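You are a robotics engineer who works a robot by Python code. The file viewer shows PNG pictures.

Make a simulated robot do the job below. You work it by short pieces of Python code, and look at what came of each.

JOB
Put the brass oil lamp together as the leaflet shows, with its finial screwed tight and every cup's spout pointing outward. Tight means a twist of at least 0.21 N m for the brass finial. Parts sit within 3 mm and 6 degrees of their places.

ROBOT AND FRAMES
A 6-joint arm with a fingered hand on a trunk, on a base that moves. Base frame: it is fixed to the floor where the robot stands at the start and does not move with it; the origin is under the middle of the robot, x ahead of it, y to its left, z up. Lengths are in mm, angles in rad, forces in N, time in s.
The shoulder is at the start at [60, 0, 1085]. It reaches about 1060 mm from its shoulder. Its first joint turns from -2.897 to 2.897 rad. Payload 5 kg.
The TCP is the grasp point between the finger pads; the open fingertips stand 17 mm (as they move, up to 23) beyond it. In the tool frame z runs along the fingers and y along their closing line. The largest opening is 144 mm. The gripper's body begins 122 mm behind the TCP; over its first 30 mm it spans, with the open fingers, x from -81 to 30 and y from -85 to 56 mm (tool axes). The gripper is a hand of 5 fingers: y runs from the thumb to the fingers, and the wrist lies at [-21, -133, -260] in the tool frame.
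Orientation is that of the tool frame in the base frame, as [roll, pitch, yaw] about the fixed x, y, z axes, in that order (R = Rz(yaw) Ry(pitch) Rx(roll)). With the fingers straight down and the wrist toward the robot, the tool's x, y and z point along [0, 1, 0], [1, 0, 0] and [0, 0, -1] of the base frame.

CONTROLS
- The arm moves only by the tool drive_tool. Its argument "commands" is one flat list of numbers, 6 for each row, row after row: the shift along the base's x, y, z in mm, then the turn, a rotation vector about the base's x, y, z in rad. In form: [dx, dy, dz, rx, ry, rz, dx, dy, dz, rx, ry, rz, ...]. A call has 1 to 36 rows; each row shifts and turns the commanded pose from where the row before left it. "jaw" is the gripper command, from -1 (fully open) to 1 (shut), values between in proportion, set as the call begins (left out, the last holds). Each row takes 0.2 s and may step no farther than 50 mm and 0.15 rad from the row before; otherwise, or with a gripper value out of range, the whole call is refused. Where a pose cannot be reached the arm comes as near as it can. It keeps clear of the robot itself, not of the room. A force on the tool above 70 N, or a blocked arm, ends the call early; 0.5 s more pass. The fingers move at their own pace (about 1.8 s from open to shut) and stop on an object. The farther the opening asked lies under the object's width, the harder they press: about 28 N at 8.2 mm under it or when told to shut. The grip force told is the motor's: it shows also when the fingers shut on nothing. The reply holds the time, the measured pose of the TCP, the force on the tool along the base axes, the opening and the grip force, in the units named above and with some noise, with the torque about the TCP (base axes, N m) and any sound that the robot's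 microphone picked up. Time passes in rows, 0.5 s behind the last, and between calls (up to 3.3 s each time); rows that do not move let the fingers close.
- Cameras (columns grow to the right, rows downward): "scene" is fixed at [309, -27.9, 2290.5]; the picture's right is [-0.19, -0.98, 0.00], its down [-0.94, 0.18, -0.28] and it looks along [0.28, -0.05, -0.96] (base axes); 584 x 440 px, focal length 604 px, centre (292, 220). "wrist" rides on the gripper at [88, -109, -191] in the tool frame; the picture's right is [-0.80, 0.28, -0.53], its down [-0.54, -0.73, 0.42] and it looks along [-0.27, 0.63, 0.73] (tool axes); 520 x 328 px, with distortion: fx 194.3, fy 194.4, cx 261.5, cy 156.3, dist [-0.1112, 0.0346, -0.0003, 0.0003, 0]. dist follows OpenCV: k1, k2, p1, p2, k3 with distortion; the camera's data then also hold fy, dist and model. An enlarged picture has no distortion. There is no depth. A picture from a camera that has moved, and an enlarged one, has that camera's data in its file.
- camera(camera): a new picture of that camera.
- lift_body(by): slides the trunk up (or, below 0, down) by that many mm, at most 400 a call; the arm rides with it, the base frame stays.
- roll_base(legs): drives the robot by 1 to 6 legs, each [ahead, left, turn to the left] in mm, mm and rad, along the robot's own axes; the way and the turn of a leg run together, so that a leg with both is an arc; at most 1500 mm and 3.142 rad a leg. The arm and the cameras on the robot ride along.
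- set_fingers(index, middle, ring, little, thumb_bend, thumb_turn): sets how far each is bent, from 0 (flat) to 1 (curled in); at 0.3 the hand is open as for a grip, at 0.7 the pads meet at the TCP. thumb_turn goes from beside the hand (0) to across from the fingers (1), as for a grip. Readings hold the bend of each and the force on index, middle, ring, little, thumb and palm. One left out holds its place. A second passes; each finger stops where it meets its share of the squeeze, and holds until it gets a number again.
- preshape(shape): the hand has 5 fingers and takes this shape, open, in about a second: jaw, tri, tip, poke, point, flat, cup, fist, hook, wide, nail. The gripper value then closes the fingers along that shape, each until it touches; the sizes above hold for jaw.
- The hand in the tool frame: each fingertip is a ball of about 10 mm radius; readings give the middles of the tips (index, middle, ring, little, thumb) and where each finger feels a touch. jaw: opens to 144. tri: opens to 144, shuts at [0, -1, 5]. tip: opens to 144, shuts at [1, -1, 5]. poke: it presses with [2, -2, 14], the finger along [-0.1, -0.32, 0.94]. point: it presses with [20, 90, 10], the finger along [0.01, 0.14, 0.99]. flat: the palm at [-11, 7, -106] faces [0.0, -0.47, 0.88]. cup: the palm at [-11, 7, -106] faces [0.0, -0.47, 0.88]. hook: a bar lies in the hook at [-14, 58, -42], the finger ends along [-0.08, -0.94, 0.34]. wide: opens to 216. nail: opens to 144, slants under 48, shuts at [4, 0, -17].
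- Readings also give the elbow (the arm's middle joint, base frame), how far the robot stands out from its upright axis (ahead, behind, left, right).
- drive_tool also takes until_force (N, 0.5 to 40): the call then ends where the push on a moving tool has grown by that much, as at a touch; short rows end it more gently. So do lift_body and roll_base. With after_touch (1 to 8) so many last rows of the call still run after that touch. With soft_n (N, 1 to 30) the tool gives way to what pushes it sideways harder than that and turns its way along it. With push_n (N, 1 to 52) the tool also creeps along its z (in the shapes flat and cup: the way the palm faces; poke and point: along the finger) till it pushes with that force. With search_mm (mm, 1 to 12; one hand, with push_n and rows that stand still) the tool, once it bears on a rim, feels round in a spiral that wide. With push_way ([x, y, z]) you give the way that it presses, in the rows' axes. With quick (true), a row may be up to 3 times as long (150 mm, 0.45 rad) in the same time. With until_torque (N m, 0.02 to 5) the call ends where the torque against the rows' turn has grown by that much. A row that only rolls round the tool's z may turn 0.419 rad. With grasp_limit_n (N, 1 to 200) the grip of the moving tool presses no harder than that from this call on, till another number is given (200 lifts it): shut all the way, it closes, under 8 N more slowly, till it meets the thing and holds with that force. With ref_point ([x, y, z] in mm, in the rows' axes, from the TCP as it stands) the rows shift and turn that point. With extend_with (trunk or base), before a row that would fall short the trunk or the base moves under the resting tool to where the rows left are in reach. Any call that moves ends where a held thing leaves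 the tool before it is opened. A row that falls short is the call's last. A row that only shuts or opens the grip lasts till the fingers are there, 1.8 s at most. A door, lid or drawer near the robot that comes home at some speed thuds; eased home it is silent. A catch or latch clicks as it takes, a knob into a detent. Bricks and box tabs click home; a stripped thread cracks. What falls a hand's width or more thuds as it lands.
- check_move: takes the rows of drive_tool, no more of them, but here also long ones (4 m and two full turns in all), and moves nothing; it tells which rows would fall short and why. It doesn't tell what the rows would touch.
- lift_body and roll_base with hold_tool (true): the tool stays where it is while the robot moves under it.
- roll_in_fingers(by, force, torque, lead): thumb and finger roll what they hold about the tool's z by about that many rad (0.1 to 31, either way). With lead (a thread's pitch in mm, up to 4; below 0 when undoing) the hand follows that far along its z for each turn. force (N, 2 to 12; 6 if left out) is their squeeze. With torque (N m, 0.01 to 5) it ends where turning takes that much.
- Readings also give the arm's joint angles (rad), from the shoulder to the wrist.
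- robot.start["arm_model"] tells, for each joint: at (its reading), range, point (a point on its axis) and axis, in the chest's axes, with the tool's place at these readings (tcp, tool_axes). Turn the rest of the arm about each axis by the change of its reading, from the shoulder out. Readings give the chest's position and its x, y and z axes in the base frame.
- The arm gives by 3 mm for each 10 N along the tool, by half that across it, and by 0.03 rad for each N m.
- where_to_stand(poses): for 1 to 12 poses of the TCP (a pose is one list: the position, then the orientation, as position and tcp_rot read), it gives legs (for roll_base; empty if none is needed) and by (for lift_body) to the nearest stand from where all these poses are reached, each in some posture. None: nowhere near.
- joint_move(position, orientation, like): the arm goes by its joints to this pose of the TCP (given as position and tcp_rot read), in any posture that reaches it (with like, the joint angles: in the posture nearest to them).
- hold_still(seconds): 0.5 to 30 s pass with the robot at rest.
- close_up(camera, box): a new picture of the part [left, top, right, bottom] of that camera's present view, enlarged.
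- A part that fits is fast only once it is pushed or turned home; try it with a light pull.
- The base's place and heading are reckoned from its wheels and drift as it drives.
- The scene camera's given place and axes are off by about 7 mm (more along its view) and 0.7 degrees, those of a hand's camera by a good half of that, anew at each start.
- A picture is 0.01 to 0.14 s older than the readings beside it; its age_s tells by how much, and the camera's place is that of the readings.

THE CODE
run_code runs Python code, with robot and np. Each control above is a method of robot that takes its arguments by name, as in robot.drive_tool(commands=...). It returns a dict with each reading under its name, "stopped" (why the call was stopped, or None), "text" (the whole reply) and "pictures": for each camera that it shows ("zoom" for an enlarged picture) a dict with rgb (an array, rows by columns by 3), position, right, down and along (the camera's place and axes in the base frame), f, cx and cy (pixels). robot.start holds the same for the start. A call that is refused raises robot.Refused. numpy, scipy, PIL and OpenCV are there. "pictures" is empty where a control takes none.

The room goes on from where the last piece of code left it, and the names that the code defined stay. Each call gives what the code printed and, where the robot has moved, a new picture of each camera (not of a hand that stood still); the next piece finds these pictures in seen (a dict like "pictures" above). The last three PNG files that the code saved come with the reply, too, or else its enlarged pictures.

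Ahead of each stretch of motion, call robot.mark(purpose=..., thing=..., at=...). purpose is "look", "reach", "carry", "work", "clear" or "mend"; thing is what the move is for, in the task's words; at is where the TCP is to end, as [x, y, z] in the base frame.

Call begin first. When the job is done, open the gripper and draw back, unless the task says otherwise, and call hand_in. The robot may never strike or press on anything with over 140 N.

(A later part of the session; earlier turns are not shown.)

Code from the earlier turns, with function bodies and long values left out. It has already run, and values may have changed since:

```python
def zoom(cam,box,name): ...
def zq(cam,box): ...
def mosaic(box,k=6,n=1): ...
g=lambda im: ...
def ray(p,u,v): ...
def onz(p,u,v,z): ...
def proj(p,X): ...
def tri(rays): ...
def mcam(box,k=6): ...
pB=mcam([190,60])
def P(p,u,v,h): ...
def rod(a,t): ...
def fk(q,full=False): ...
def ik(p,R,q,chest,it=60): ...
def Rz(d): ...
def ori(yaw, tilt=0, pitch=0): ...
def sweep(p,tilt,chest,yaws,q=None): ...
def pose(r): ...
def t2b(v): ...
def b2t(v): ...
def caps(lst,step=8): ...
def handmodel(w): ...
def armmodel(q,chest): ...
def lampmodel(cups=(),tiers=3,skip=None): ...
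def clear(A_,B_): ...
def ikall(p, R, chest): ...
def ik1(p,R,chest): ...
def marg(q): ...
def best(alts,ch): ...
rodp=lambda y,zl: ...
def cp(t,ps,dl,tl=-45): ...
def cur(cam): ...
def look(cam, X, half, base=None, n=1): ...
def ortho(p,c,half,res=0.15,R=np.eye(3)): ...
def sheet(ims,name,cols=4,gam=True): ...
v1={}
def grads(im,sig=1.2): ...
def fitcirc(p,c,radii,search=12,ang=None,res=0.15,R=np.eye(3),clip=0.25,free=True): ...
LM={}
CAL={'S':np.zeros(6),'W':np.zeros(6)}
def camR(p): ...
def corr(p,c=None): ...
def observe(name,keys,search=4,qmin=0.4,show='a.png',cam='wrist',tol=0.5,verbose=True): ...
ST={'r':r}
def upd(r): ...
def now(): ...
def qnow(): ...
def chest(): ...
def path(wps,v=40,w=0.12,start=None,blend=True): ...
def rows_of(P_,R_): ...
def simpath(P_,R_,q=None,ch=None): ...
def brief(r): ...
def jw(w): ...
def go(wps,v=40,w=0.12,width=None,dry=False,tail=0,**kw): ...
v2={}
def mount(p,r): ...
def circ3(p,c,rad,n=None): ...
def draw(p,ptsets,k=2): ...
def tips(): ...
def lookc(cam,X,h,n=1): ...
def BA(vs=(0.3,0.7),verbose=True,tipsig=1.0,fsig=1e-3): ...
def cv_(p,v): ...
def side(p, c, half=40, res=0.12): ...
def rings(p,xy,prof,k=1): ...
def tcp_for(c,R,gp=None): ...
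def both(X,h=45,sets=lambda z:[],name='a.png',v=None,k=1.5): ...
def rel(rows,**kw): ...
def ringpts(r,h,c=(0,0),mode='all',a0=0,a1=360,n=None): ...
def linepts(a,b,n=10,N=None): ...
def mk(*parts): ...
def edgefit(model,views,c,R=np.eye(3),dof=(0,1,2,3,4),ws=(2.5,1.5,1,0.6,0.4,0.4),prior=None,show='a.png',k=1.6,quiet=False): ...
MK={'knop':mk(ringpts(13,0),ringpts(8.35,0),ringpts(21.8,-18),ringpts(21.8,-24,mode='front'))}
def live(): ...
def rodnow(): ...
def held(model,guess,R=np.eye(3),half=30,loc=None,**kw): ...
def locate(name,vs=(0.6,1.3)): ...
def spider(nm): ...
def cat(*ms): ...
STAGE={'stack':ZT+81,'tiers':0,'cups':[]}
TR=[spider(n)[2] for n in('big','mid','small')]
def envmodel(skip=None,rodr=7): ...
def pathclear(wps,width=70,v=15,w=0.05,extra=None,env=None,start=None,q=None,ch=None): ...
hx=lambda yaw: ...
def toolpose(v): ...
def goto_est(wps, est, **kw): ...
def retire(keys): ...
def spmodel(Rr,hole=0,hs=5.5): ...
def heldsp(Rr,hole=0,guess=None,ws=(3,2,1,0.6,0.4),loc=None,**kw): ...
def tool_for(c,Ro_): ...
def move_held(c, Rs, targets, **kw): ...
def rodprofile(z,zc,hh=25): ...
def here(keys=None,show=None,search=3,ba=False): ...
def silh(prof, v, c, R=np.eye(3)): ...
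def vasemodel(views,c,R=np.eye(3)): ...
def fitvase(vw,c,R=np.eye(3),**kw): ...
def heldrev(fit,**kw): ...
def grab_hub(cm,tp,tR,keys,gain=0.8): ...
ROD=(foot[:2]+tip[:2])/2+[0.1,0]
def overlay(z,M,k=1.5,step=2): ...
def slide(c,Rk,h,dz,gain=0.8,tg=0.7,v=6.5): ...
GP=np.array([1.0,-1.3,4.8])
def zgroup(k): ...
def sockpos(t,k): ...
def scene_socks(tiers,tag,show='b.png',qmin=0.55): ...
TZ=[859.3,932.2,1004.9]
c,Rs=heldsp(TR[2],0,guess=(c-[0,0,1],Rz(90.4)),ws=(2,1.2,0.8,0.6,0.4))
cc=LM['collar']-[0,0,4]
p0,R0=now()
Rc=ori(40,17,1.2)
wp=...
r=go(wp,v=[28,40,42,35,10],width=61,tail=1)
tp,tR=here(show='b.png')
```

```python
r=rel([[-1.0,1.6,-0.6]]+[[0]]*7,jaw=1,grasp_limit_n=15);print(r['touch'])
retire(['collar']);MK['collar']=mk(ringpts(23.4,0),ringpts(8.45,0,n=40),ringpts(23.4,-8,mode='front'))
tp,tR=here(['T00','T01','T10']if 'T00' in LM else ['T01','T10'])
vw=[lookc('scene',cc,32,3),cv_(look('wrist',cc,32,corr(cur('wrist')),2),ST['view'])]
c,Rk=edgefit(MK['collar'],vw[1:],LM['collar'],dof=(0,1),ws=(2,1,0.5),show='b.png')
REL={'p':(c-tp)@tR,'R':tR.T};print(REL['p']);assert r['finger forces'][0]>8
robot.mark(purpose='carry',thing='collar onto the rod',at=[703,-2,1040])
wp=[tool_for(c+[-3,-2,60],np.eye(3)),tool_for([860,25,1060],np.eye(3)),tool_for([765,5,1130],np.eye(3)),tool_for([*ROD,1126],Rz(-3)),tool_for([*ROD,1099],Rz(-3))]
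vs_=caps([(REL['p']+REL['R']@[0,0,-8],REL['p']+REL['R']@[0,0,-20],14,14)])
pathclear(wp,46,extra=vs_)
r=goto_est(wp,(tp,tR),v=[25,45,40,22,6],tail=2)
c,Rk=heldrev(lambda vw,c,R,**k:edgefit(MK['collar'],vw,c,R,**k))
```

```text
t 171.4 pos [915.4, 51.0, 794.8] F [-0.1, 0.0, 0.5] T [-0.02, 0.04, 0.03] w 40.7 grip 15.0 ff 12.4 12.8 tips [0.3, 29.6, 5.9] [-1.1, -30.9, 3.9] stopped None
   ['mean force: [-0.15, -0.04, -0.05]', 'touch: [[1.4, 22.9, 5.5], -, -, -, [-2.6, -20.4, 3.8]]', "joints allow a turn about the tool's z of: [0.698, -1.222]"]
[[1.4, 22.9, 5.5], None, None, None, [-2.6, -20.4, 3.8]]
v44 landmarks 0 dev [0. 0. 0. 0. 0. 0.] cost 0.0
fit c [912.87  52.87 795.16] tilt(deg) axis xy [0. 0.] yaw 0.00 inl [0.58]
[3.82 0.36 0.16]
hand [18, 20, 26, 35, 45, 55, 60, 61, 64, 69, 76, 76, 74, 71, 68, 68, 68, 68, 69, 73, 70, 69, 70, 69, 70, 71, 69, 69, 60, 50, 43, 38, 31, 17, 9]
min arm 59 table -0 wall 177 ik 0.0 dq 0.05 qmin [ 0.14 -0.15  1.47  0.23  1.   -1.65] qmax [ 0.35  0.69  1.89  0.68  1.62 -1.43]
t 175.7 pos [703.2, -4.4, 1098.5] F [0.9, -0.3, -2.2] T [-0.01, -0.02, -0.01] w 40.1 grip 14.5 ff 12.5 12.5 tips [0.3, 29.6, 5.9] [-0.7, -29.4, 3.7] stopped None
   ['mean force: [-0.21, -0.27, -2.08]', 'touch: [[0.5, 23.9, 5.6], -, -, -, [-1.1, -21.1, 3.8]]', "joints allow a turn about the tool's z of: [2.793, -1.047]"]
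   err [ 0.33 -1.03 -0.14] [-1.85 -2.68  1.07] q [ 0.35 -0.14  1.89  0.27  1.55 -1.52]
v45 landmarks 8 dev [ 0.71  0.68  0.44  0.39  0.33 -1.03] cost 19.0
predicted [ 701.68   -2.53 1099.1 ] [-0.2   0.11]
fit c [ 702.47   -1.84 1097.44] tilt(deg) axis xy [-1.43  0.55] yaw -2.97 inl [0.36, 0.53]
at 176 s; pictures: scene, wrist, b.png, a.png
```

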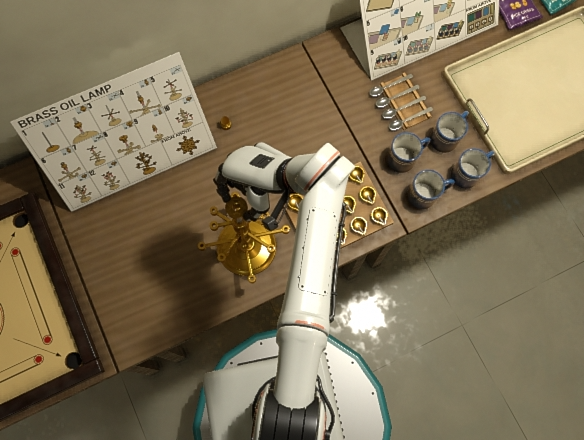

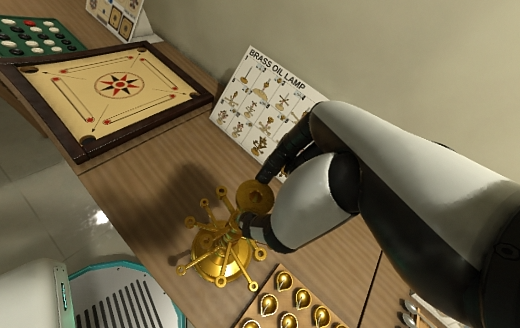

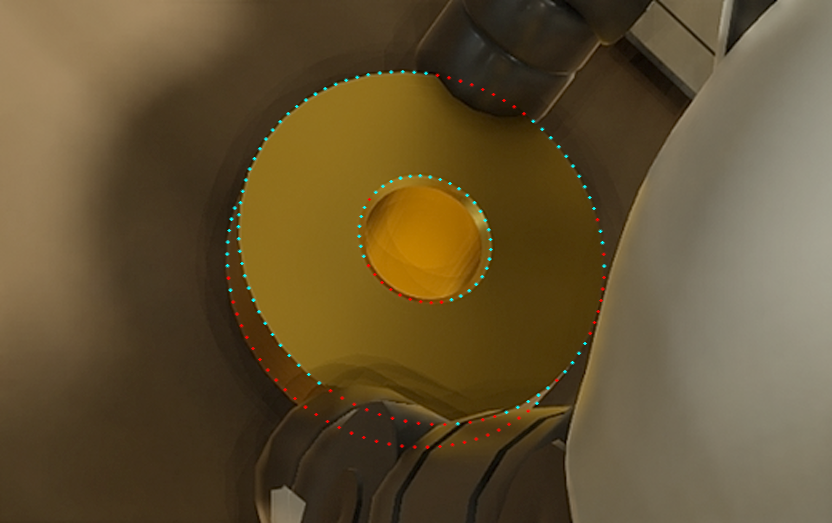

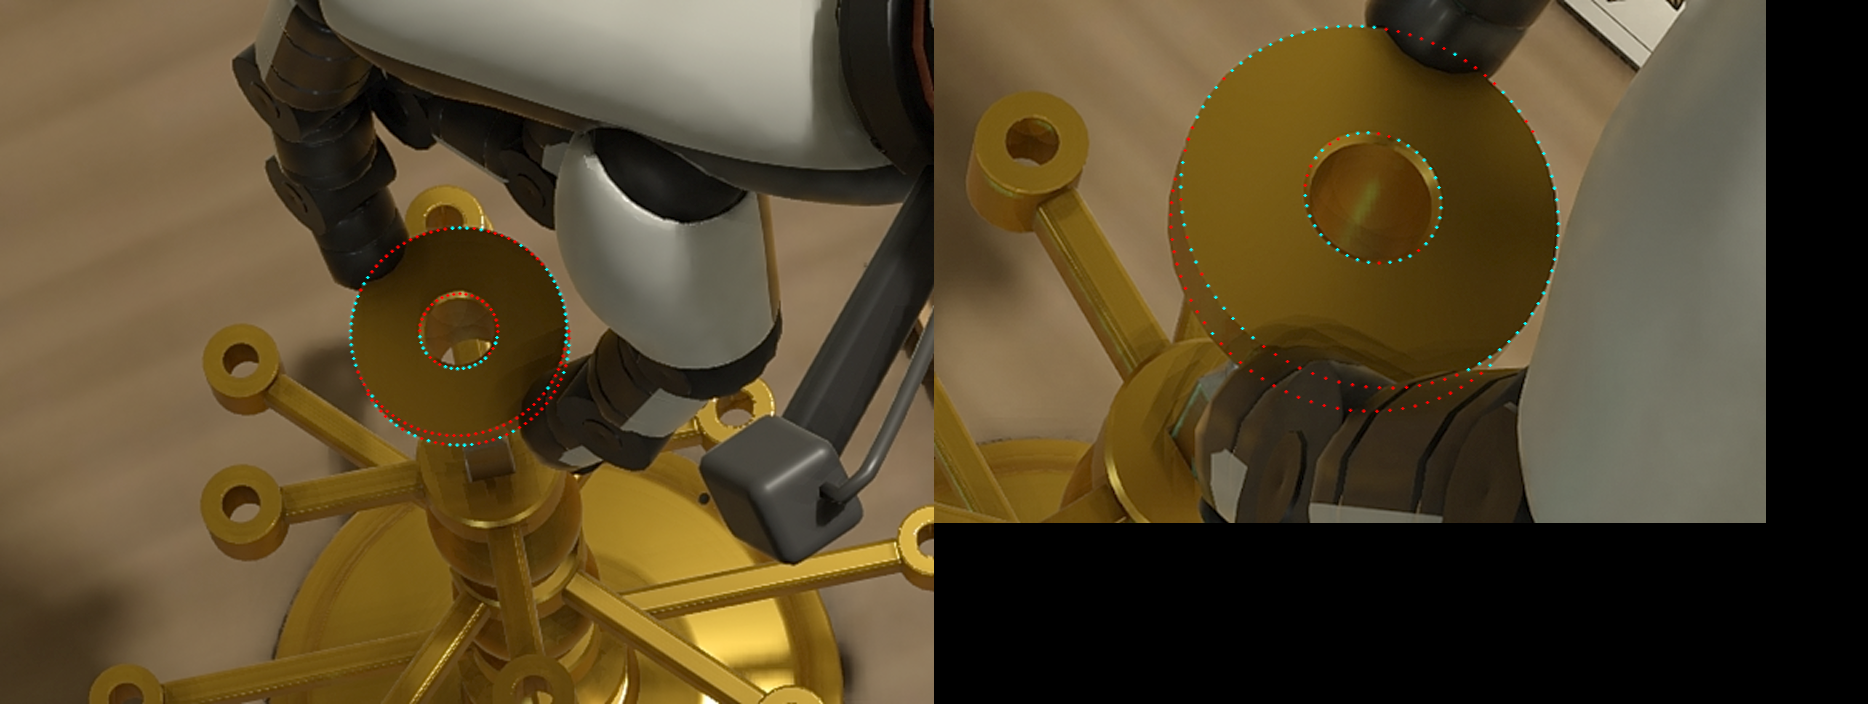

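```python
r=slide(c,Rk,20,63,gain=0.75,tg=0.6,v=5)
c,Rk=heldrev(lambda vw,c,R,**k:edgefit(MK['collar'],vw,c,R,**k))
```

```text
t 179.2 pos [701.9, -4.2, 1040.3] F [-0.1, -0.2, -0.7] T [0.03, -0.06, 0.0] w 40.0 grip 15.1 ff 12.6 12.8 tips [0.3, 29.6, 5.9] [-0.7, -29.4, 3.7] stopped stopped in row 15: the force on the tool changed by as much as was asked; the commanded pose now lies on the row's line, as far along as the tool got
   ['touch: [[1.3, 23.4, 5.8], -, -, -, [-0.8, -21.3, 3.7]]', "joints allow a turn about the tool's z of: [2.967, -1.047]", "stopped in row 15: the force on the tool changed by as much as was asked; the commanded pose now lies on the row's line, as far along as the tool got"]
   err [ 0.24 -0.16  4.82] [ 2.65  3.55 -0.04] q [ 0.35 -0.11  2.    0.35  1.44 -1.57]
v46 landmarks 7 dev [-0.36  0.29 -0.07  0.74 -1.48 -0.05] cost 17.5
predicted [ 700.4    -2.22 1041.96] [ 0.82 -0.57]
fit c [ 701.02   -1.11 1040.46] tilt(deg) axis xy [0.02 1.2 ] yaw -2.96 inl [0.36, 0.45]
at 179 s; pictures: scene, wrist, a.png
```

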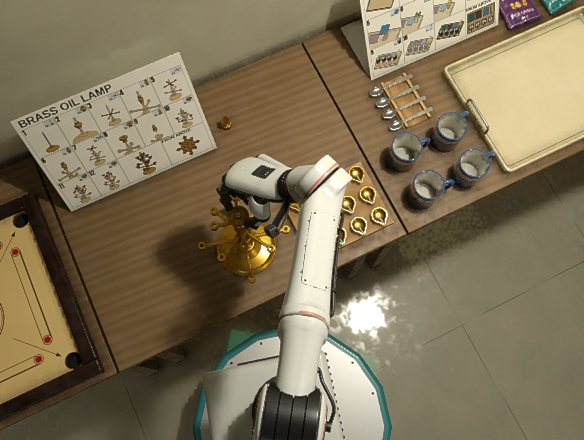

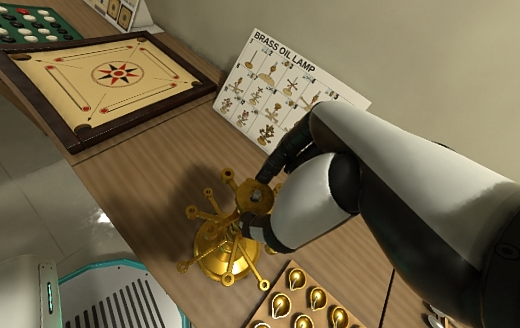

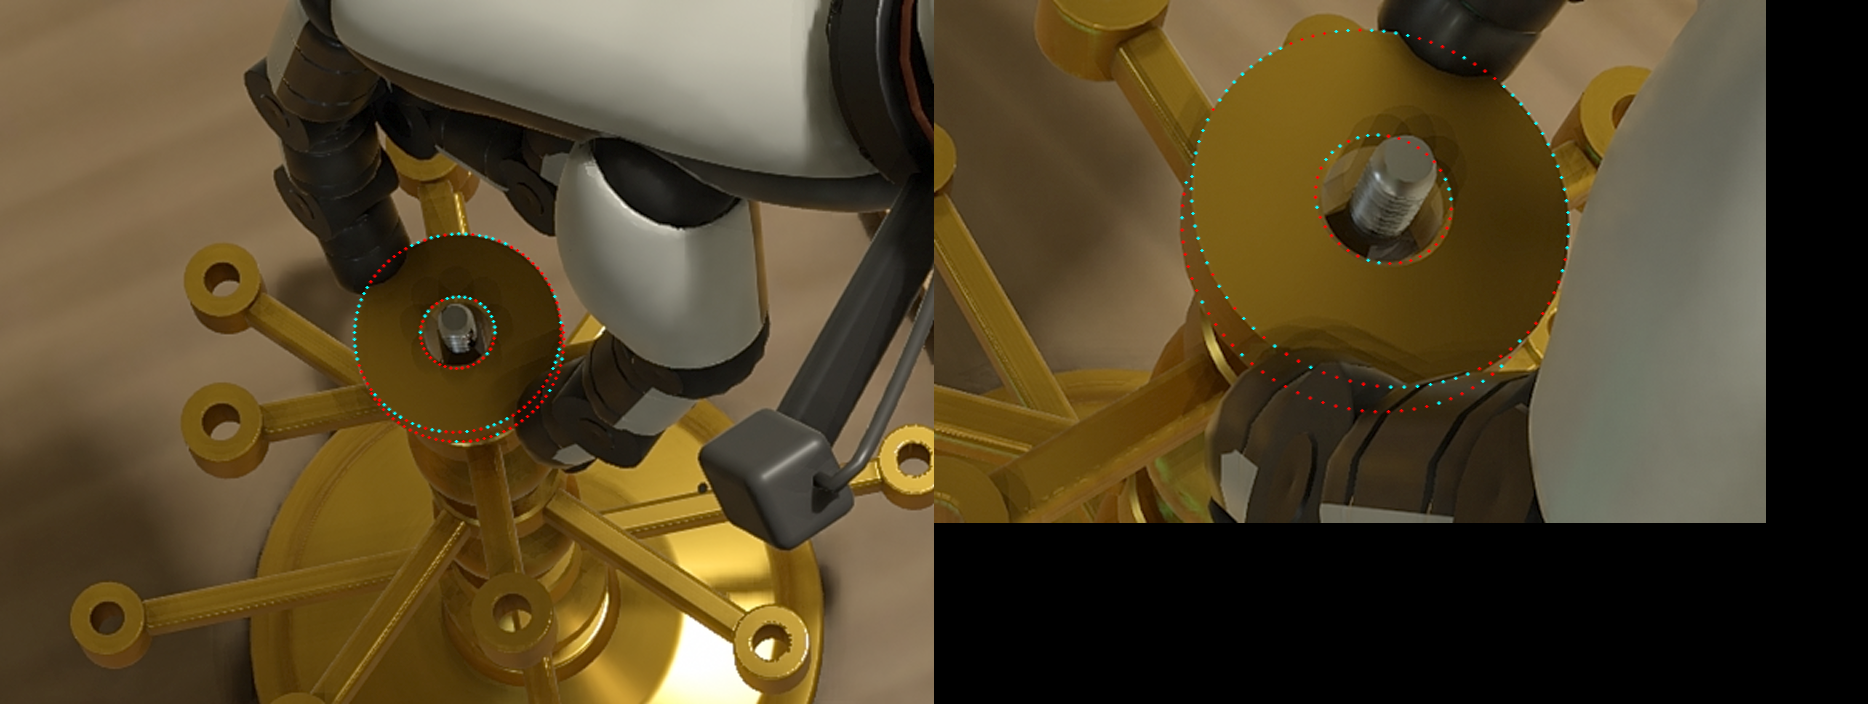

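```python
robot.mark(purpose='clear',thing='collar',at=(now()[0]+[5,-3,45]).tolist())
r=rel([[0,0,-0.4],[0]],jaw=jw(60))
tp,tR=here(ba=True);foot,tip=rodnow();print(foot,tip,CAL)
vw=[lookc('scene',c,32,3),cv_(look('wrist',c,32,corr(cur('wrist')),3),ST['view'])]
c,Rk=edgefit(MK['collar'],vw,c,ws=(1.5,1,0.6,0.4),show='b.png')
fs=[fitcirc(v,tip,[3.05],1.5,res=0.06) for v in vw];print([(f['C'],f['q']) for f in fs],tri([f['ray'] for f in fs]))
zz=cv_(look('wrist',tip-[0,0,7],10,corr(cur('wrist')),4),ST['view']);s=side(zz,tip-[0,0,7],10,0.03);sheet([s['rgb']],'a.png')
fin=np.r_[tri([ray(corr(pB),205,338),ray(cv_(v1['fin'],'v1'),273,404-327),ray(cv_(v2['fin'],'v2'),1322-1040,433-327)])[0]];print(fin)
def envmodel2(skip=None):
    l=[((*ROD,1036),(*ROD,1037),24,24)]
    if STAGE.get('finial'):l.append(((*ROD,1050),(*ROD,1088),15,9))
    return cat(envmodel(skip),caps(l))
STAGE['stack']=1030
p0,R0=now();cf=fin-[0,0,26]
for yaw in(5,15,25):
    Rf=ori(yaw,0,0)
    wp=[(p0+[3,-3,40],R0),([830,-15,1085],ori(30,10,0)),(tcp_for(cf+[-25,-10,170],Rf),Rf),(tcp_for(cf+[0,0,50],Rf),Rf),(tcp_for(cf,Rf),Rf)]
    pathclear(wp,48,env=envmodel2())
```

```text
t 180.9 pos [701.5, -3.5, 1040.8] F [0.1, -0.2, 0.1] T [-0.01, 0.05, -0.02] w 60.4 grip 0.0 ff 0.1 0.0 tips [-0.4, 39.6, 6.1] [-0.1, -41.3, 3.7] stopped None
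   ["joints allow a turn about the tool's z of: [3.142, -1.047]"]
v47 landmarks 7 dev [ 0.36  0.55 -0.43 -0.79  0.4  -1.1 ] cost 7.3
[700.45  -1.14 801.03] [ 700.45   -1.02 1052.95] {'S': array([ 1.68, -4.02, -6.26, -2.12, 10.96,  8.38]), 'W': array([ 4.48,  0.39,  1.12,  4.32, -7.46,  5.62])}
fit c [ 700.51   -1.1  1040.  ] tilt(deg) axis xy [-0.46 -0.24] yaw 0.00 inl [0.47, 0.57]
[(array([ 700.71,   -0.97, 1052.95]), np.float64(0.5600459796394319)), (array([ 700.15,   -1.19, 1052.95]), np.float64(0.6916890795694483))] (array([ 701.08,   -0.84, 1051.36]), [0.14982373038755478, 0.14982373038743804])
[1051.11   -6.94  818.47]
hand [0, 0, 6, 16, 14, 13, 17, 24, 34, 46, 58, 71, 74, 75, 78, 83, 90, 98, 107, 116, 125, 120, 106, 94, 82, 72, 63, 55, 48, 42, 37, 34, 31, 28, 25, 23, 23, 24, 24, 23]
min arm 39 table 19 wall 80 ik 0.0 dq 0.07 qmin [ 0.02 -0.12  1.31 -0.07  0.44 -1.57] qmax [ 0.36  0.78  2.    0.34  1.53 -0.36]
hand [0, 0, 6, 16, 14, 13, 17, 24, 34, 46, 58, 71, 74, 75, 79, 84, 91, 99, 108, 117, 126, 119, 106, 93, 80, 68, 58, 49, 41, 34, 29, 25, 23, 20, 18, 15, 15, 17, 19, 19]
min arm 44 table 19 wall 81 ik 0.0 dq 0.04 qmin [ 0.06 -0.12  1.26  0.09  0.52 -1.57] qmax [ 0.36  0.8   2.    0.34  1.53 -0.73]
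hand [0, 0, 6, 16, 14, 13, 17, 24, 34, 46, 58, 71, 74, 76, 79, 85, 92, 101, 110, 119, 129, 120, 106, 92, 79, 67, 55, 45, 37, 29, 22, 17, 14, 12, 11, 9, 8, 9, 12, 13]
min arm 49 table 19 wall 81 ik 0.0 dq 0.04 qmin [ 0.09 -0.12  1.2   0.19  0.66 -1.57] qmax [ 0.36  0.84  2.    0.43  1.53 -1.01]
at 181 s; pictures: scene, wrist, b.png, a.png
```

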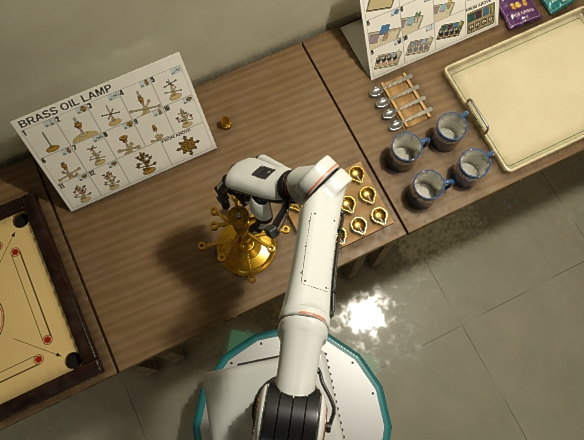

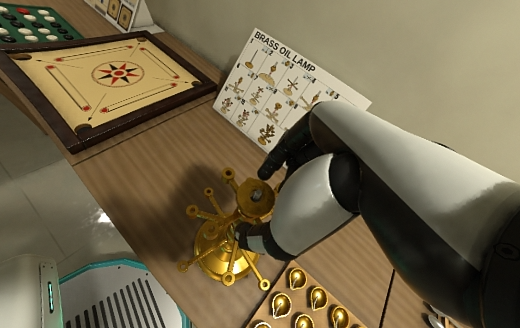

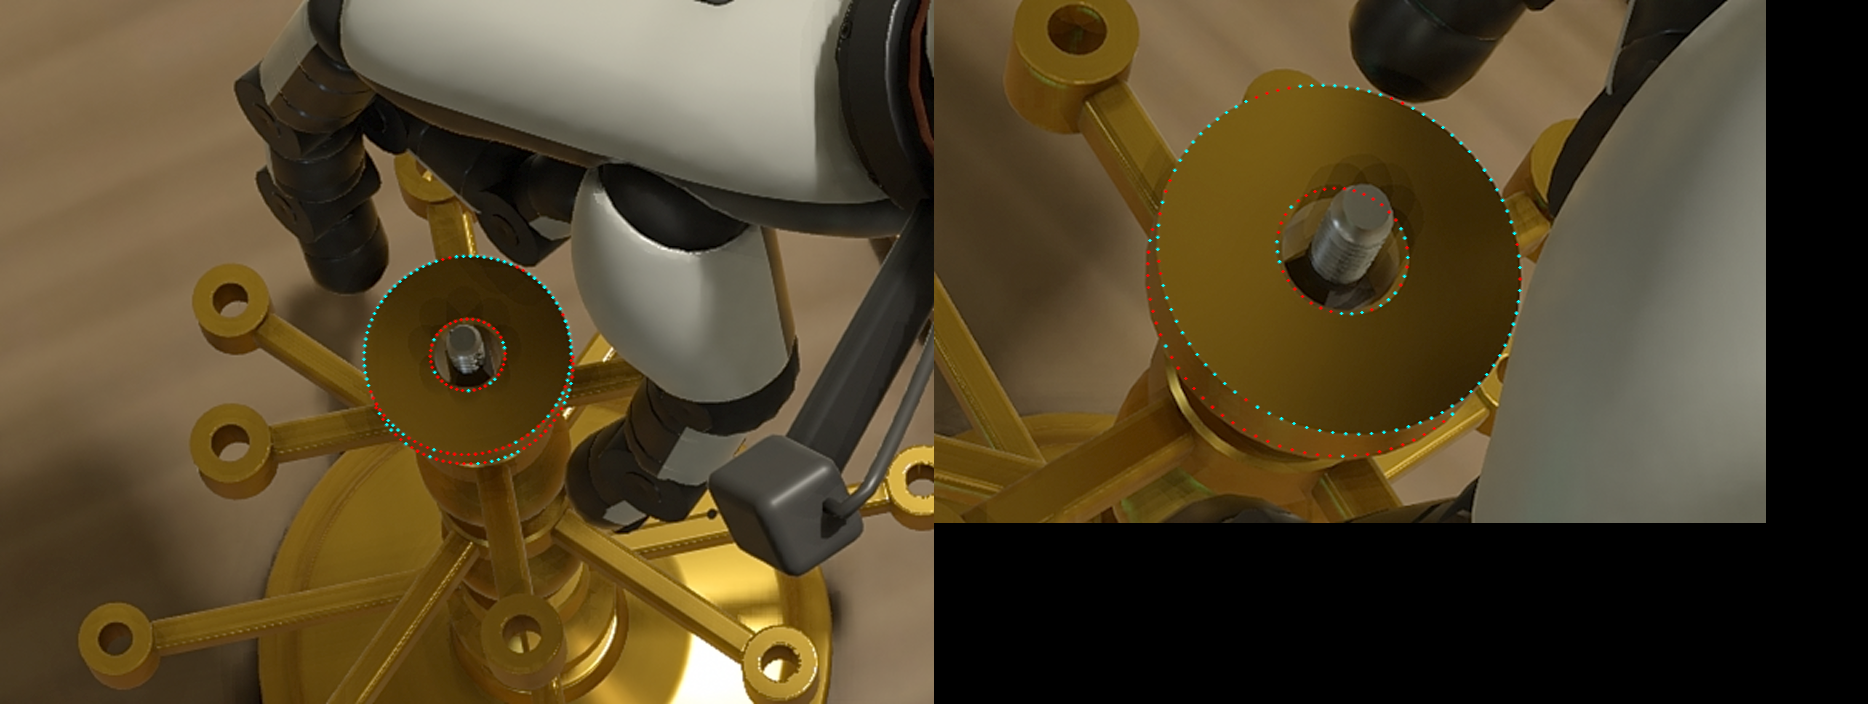

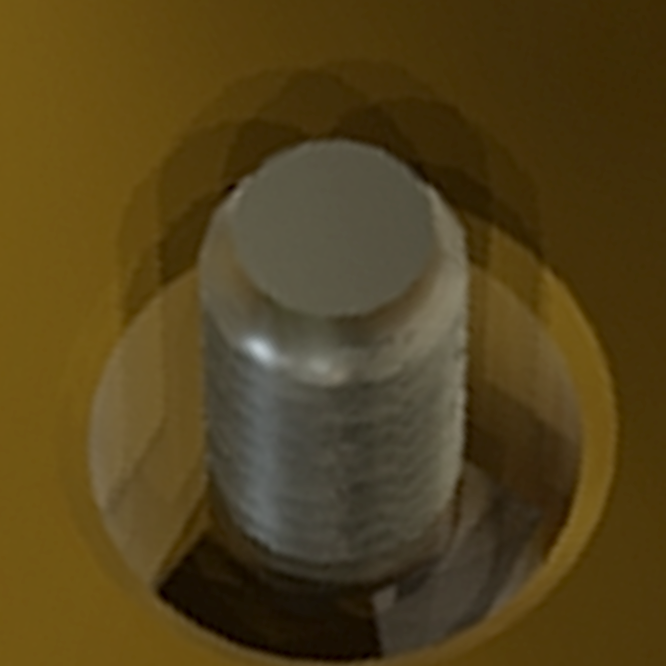

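```python
ROD=np.array([700.55,-1.05]);Rf=ori(6,0,0)
robot.mark(purpose='reach',thing='finial',at=tcp_for(cf,Rf).tolist())
wp=[(p0+[3,-3,42],R0),([830,-15,1088],ori(30,10,0)),(tcp_for(cf+[-25,-12,170],Rf),Rf),(tcp_for(cf+[0,0,70],Rf),Rf),(tcp_for(cf+[0,0,36],Rf),Rf)]
r=go(wp,v=[22,42,42,32,10],width=42,tail=1)
scene_socks([0,1,2],'T',show='b.png')
tp,tR=here(['cup0']);print(tp+tR@GP,cf,now()[0]-tp)
def finprof(z,c): return [circ3(z,c-[0,0,26],12,[0,0,1]),circ3(z,c-[0,0,57],14.5,[0,0,1]),c[None]]
both(cf+[0,0,10],45,lambda z:[circ3(z,tp+tR@np.array(t),9) for t in np.array(r['fingertips'])[[0,4,1]]]+finprof(z,fin),v=ST['view'])
```

```text
t 185.2 pos [1053.6, -6.8, 832.8] F [0.1, -0.2, 0.1] T [0.0, 0.02, -0.03] w 43.3 grip 0.1 ff 0.1 0.0 tips [-0.7, 30.4, 4.4] [0.3, -32.5, 4.2] stopped None
   ["joints allow a turn about the tool's z of: [0.0, -1.047]"]
   err [ 1.09  1.   -0.47] [-1.16  1.48  2.48] q [ 0.02  0.73  1.33  0.05  0.52 -0.41]
T01 [699.86 104.28 858.82] [ 0.41  0.39 -0.48] 0.81
T10 [759.28  56.18 932.2 ] [ 1.21 -1.1  -0.  ] 0.81
T11 [643.01  57.   933.5 ] [0.8  0.52 1.3 ] 0.8
T21 [ 701.09   57.22 1005.5 ] [0.94 0.33 0.  ] 0.87
v48 landmarks 0 dev [0. 0. 0. 0. 0. 0.] cost 0.0
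[1050.23   -6.76  828.48] [1051.11   -6.94  792.47] [ 1.96  0.81 -0.47]
at 185 s; pictures: scene, wrist, b.png, a.png
```

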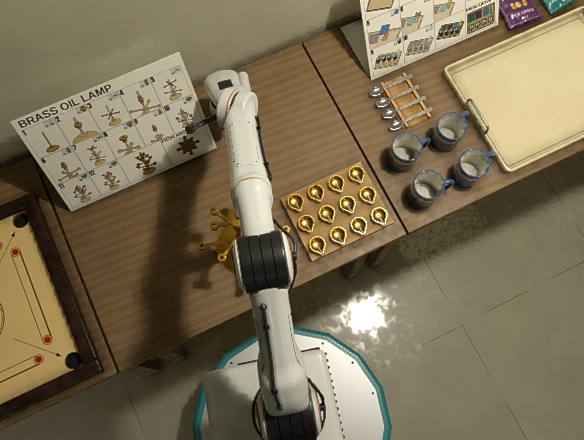

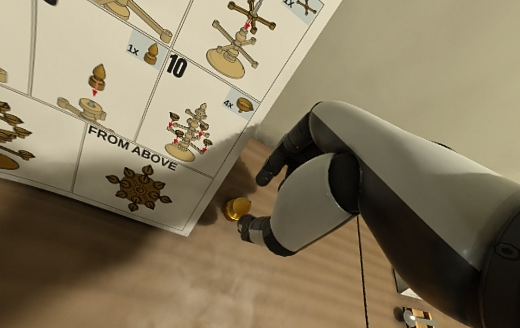

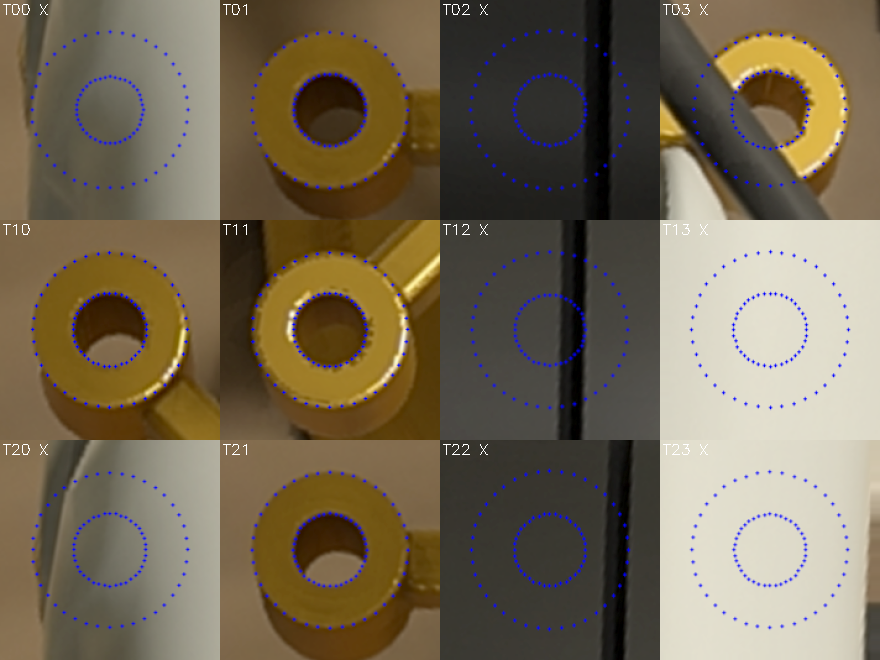

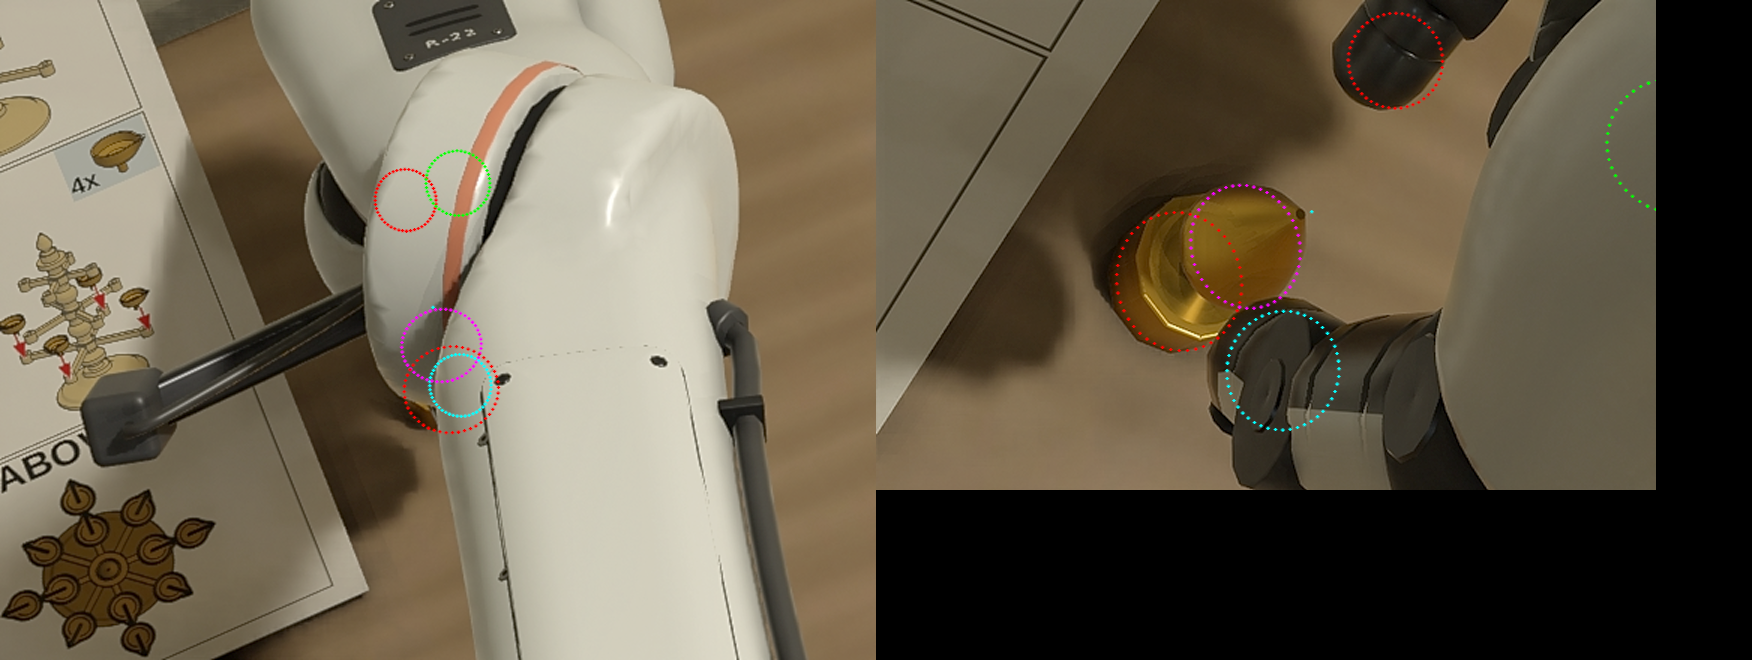

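```python
z=ST['wrist'];ft=onz(z,(1300.5-876)/1.5,214/1.5,fin[2]);print(ft)
zz=cv_(look('wrist',ft-[0,0,28],30,corr(cur('wrist')),3),ST['view'])
def poly12(r,h,a0=0,mode=None):
    out=[]
    for k in range(12):
        a,b=np.radians(a0+30*k),np.radians(a0+30*k+30);m=(a+b)/2
        out.append(linepts([r*np.cos(a),r*np.sin(a),h],[r*np.cos(b),r*np.sin(b),h],5,N=[np.cos(m),np.sin(m),0] if mode else None))
    return out
s=side(zz,ft-[0,0,28],28,0.06)
ims=[draw(s,[circ3(s,ft-[0,0,h],rr,[0,0,1]) for rr,h in[(12.1,26),(14.6,42),(14.6,57),(0.8,0)]],1)]
s=side(cv_(v1['fin'],'v1'),fin-[0,0,28],28,0.06)
ims.append(draw(s,[circ3(s,fin-[0,0,h],rr,[0,0,1]) for rr,h in[(12.1,26),(14.6,42),(14.6,57),(0.8,0)]],1))
sheet(ims,'a.png',2)
```

```text
[1049.39   -5.23  818.47]
at 185 s; pictures: a.png
```

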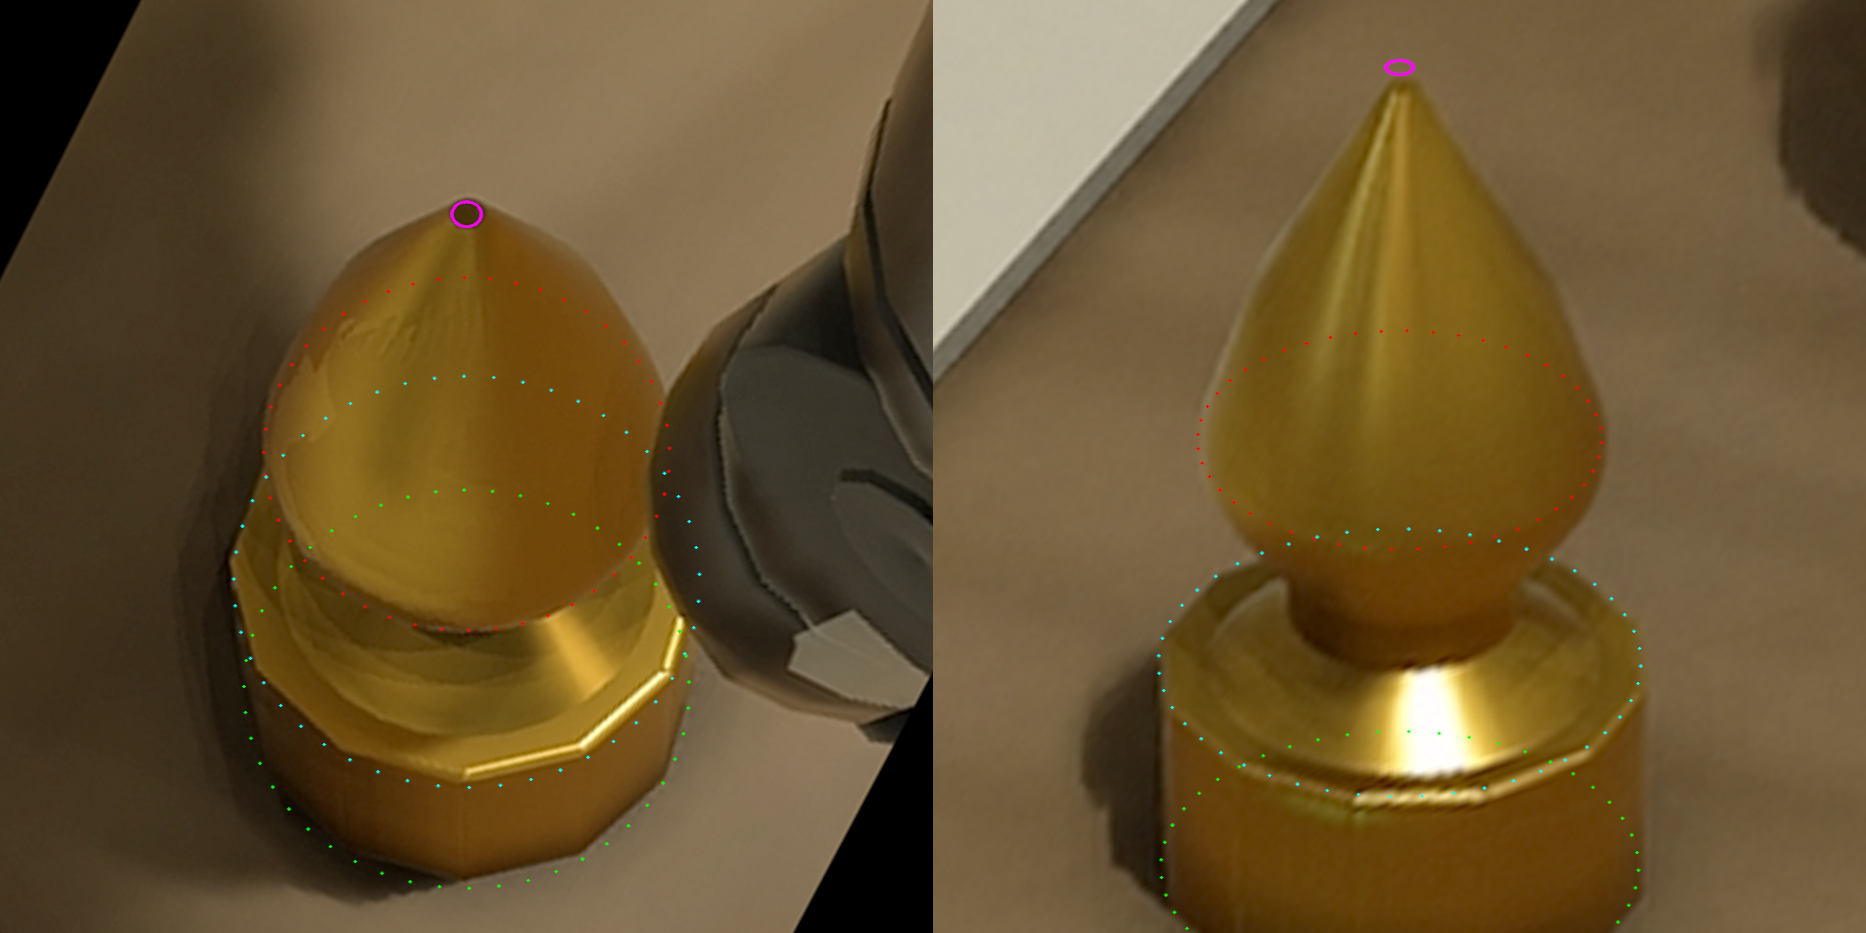

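```python
ft=onz(z,(1300.5-876)/1.5,214/1.5,817.2);cf=np.r_[ft[:2],791.5]
p0,R0=now();d=cf-(tp+tR@GP);print(d)
r=go([(p0+[d[0]*.8,d[1]*.8,-8],R0),(p0+[d[0]*.8,d[1]*.8,d[2]],R0)],v=[8,9],tail=1)
def finmodel(vw,c,R,a0):
    hs=np.linspace(-29,-14,31);prof=[(12.1-((h+25)**2/(2*18) if h>-25 else (h+25)**2/(2*8)),h) for h in hs]
    return mk(ringpts(0.85,0,n=16),silh(prof,vw[-1],c,R),*poly12(14.6,-56,a0,'front'),*poly12(14.6,-41.7,a0,'front'))
tp,tR=here(['cup0'])
zz=cv_(look('wrist',ft-[0,0,28],32,corr(cur('wrist')),3),ST['view'])
d_=ft-zz['position'];A0=np.degrees(np.arctan2(-d_[1],-d_[0]));hd=ft-ST['wrist']['position'];A0=np.degrees(np.arctan2(-hd[1],-hd[0]))
c,Rk=edgefit(finmodel([zz],ft,np.eye(3),A0),[zz],ft,dof=(0,1,5),ws=(2.5,1.5,1,0.5),k=2.2);print(A0,c-[0,0,25]-(tp+tR@GP))
```

```text
[ -0.14   1.1  -36.98]
t 186.9 pos [1052.9, -6.0, 794.6] F [0.6, -0.1, -0.9] T [-0.02, 0.02, -0.01] w 43.3 grip 0.0 ff 0.1 0.1 tips [-0.7, 30.4, 4.4] [0.3, -32.5, 4.2] stopped None
   ["joints allow a turn about the tool's z of: [0.0, 0.0]"]
   err [-0.59 -0.08 -1.22] [-0. -0.  0.] q [ 0.02  0.78  1.35  0.1   0.44 -0.41]
v49 landmarks 0 dev [0. 0. 0. 0. 0. 0.] cost 0.0
fit c [1050.76   -5.93  817.2 ] tilt(deg) axis xy [0. 0.] yaw -0.03 inl [0.57]
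148.38736449468104 [-0.44 -0.49  2.81]
at 187 s; pictures: scene, wrist, a.png
```

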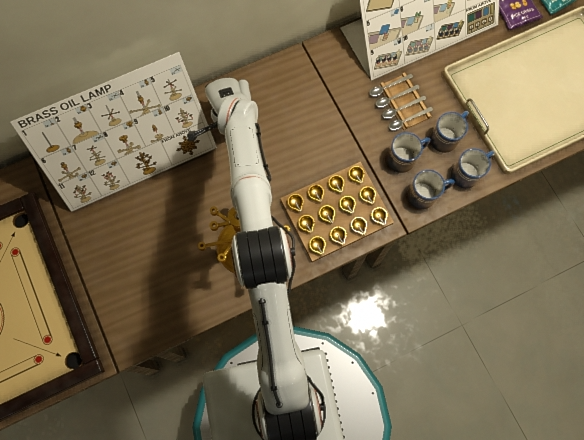

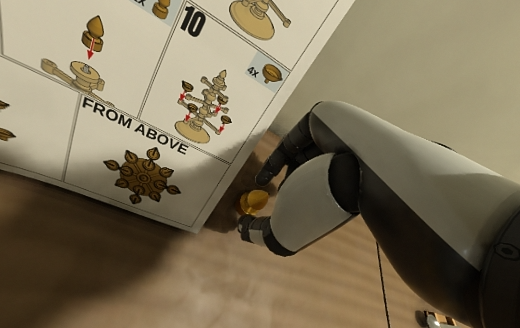

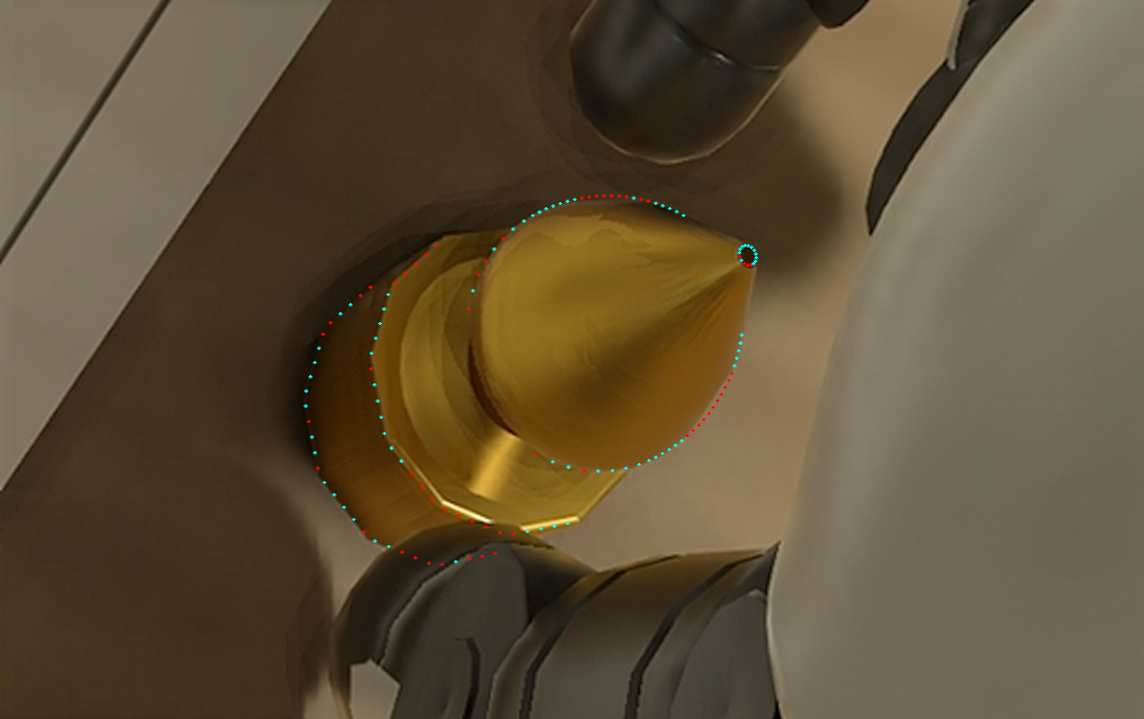

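```python
r=rel([[-0.2,-0.3,1.5]]+[[0]]*7,jaw=1,grasp_limit_n=12);print(r['touch'])
def heldfin(c,R,dof=(0,1,3,4,5),keys=['cup0'],scene=False,ws=(2,1.2,0.8,0.5),**k):
    tp,tR=here(keys)
    zz=cv_(look('wrist',c+R@[0,0,-28],32,corr(cur('wrist')),3),ST['view']);vw=([lookc('scene',c+R@[0,0,-28],32,3)] if scene else [])+[zz];ST['vw']=vw
    c,R=edgefit(finmodel(vw,c,R,A0),vw,c,R,dof=dof,ws=ws,k=1.8,**k);return c,R,tp,tR
c,Rk,tp,tR=heldfin(c,Rk);print((c-tp)@tR,(c+Rk@[0,0,-25]-tp)@tR,np.degrees(tR.T@Rk[:,2]))
```

```text
t 189.0 pos [1053.9, -6.2, 795.5] F [1.2, 0.6, 1.0] T [0.01, 0.04, 0.03] w 20.3 grip 12.5 ff 10.3 10.4 tips [1.6, 18.8, 5.9] [-0.5, -22.1, 4.4] stopped None
   ['mean force: [0.06, -0.24, 0.12]', 'touch: [[1.1, 11.1, 3.3], -, -, -, [0.1, -12.9, 4.2]]', "joints allow a turn about the tool's z of: [0.0, 0.0]"]
[[1.1, 11.1, 3.3], None, None, None, [0.1, -12.9, 4.2]]
v50 landmarks 0 dev [0. 0. 0. 0. 0. 0.] cost 0.0
fit c [1050.14   -5.74  817.2 ] tilt(deg) axis xy [-1.29 -0.01] yaw -1.06 inl [0.38]
[  1.17  -2.18 -21.54] [ 1.14 -1.6   3.45] [  0.08  -1.34 -57.28]
at 189 s; pictures: scene, wrist, a.png
```

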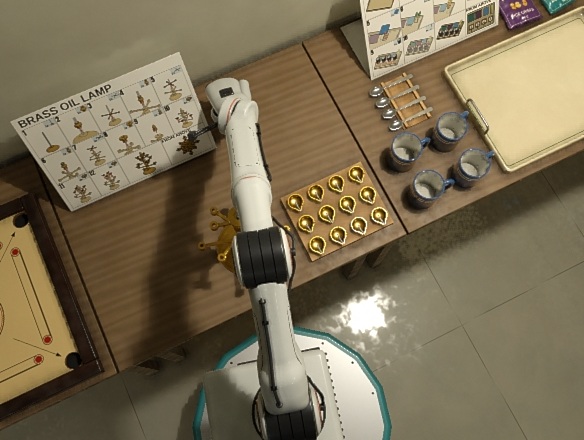

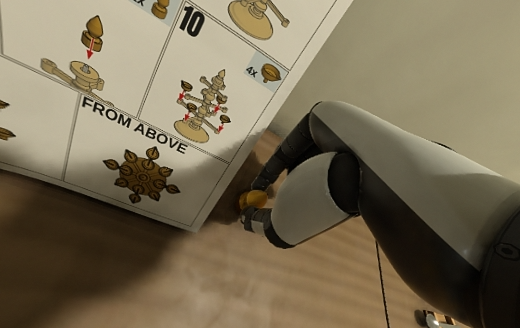

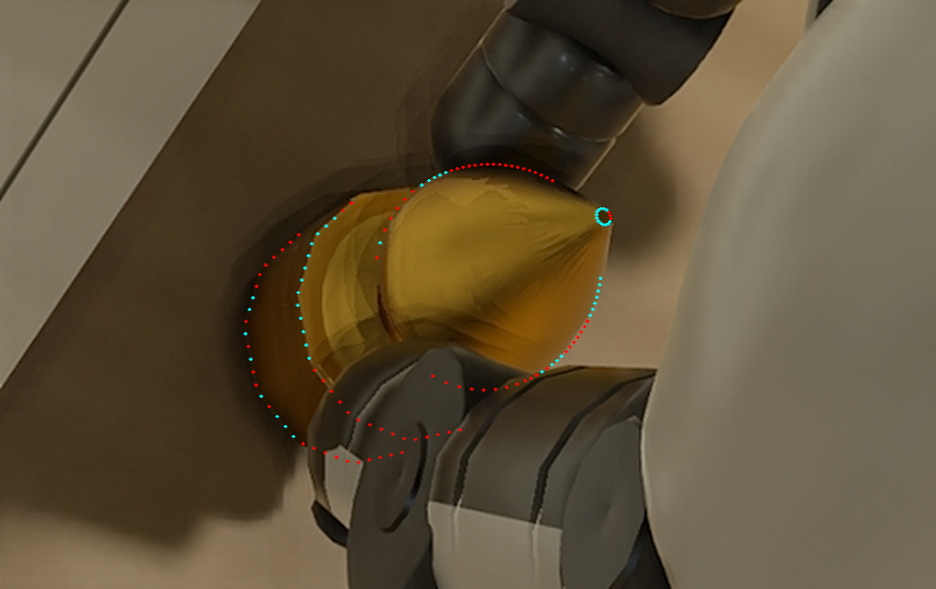

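```python
REL={'p':(c-tp)@tR,'R':tR.T@Rk}
robot.mark(purpose='carry',thing='finial onto the thread',at=[702,0,1085])
Rq=ori(72,0,0);gpf=np.array([1.1,-1.6,3.5])
wp=[(tp+[-3,-5,50],tR),([950,-50,1030],ori(20,0,0)),([790,-20,1130],ori(58,0,0)),(tcp_for([*ROD,1120],Rq,gpf),Rq),(tcp_for([*ROD,1093],Rq,gpf),Rq)]
fm=caps([(gpf,gpf+[0,0,17],12,15)])
pathclear(wp,26,extra=fm,env=envmodel2())
r=goto_est(wp,(tp,tR),v=[22,45,42,22,6],tail=2)
p,R=now();c,Rk,tp,tR=heldfin(p+R@REL['p'],R@REL['R'],dof=range(6),keys=live(),scene=True,ws=(2.5,1.5,1,0.6,0.5),prior=[20,20,2,0.5,0.5,0.2])
print('bottom',c+Rk@[0,0,-56],'in hand',(c+Rk@[0,0,-25]-tp)@tR,np.degrees(tR.T@Rk[:,2]),'tool tilt',np.degrees(tR[:2,2]))
```

```text
hand [21, 22, 24, 24, 25, 28, 32, 35, 40, 47, 56, 66, 76, 87, 99, 111, 122, 134, 146, 147, 140, 133, 126, 119, 111, 103, 97, 91, 88, 86, 86, 80, 72, 60, 50, 40, 33, 28, 22, 7, 0]
min arm 38 table -2 wall 82 ik 0.0 dq 0.07 qmin [ 0.02 -0.09  1.34  0.06  0.44 -2.14] qmax [ 0.26  0.78  1.79  0.22  1.78 -0.42]
t 194.1 pos [702.5, -1.2, 1098.2] F [0.4, 0.1, -1.2] T [-0.02, -0.01, -0.02] w 20.3 grip 12.2 ff 9.2 9.5 tips [1.6, 18.8, 5.9] [1.7, -22.5, 4.1] stopped None
   ['mean force: [0.36, 0.13, -1.56]', 'touch: [[1.6, 11.1, 3.0], -, -, -, [1.8, -13.3, 4.7]]', "joints allow a turn about the tool's z of: [3.665, -0.698]"]
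   err [-1.08 -1.83  1.85] [ 5.16  3.17 -3.24] q [ 0.26 -0.09  1.79  0.12  1.73 -2.13]
v51 landmarks 7 dev [ 0.38 -0.02  0.16  1.58  1.17  0.07] cost 11.6
fit c [ 701.52   -4.54 1119.16] tilt(deg) axis xy [-0.32 -5.33] yaw 63.40 inl [0.4, 0.35]
bottom [ 701.83    0.67 1063.4 ] in hand [ 0.78 -0.91  4.32] [ -1.09  -4.89 -57.08] tool tilt [-0.17  0.34]
at 194 s; pictures: scene, wrist
```

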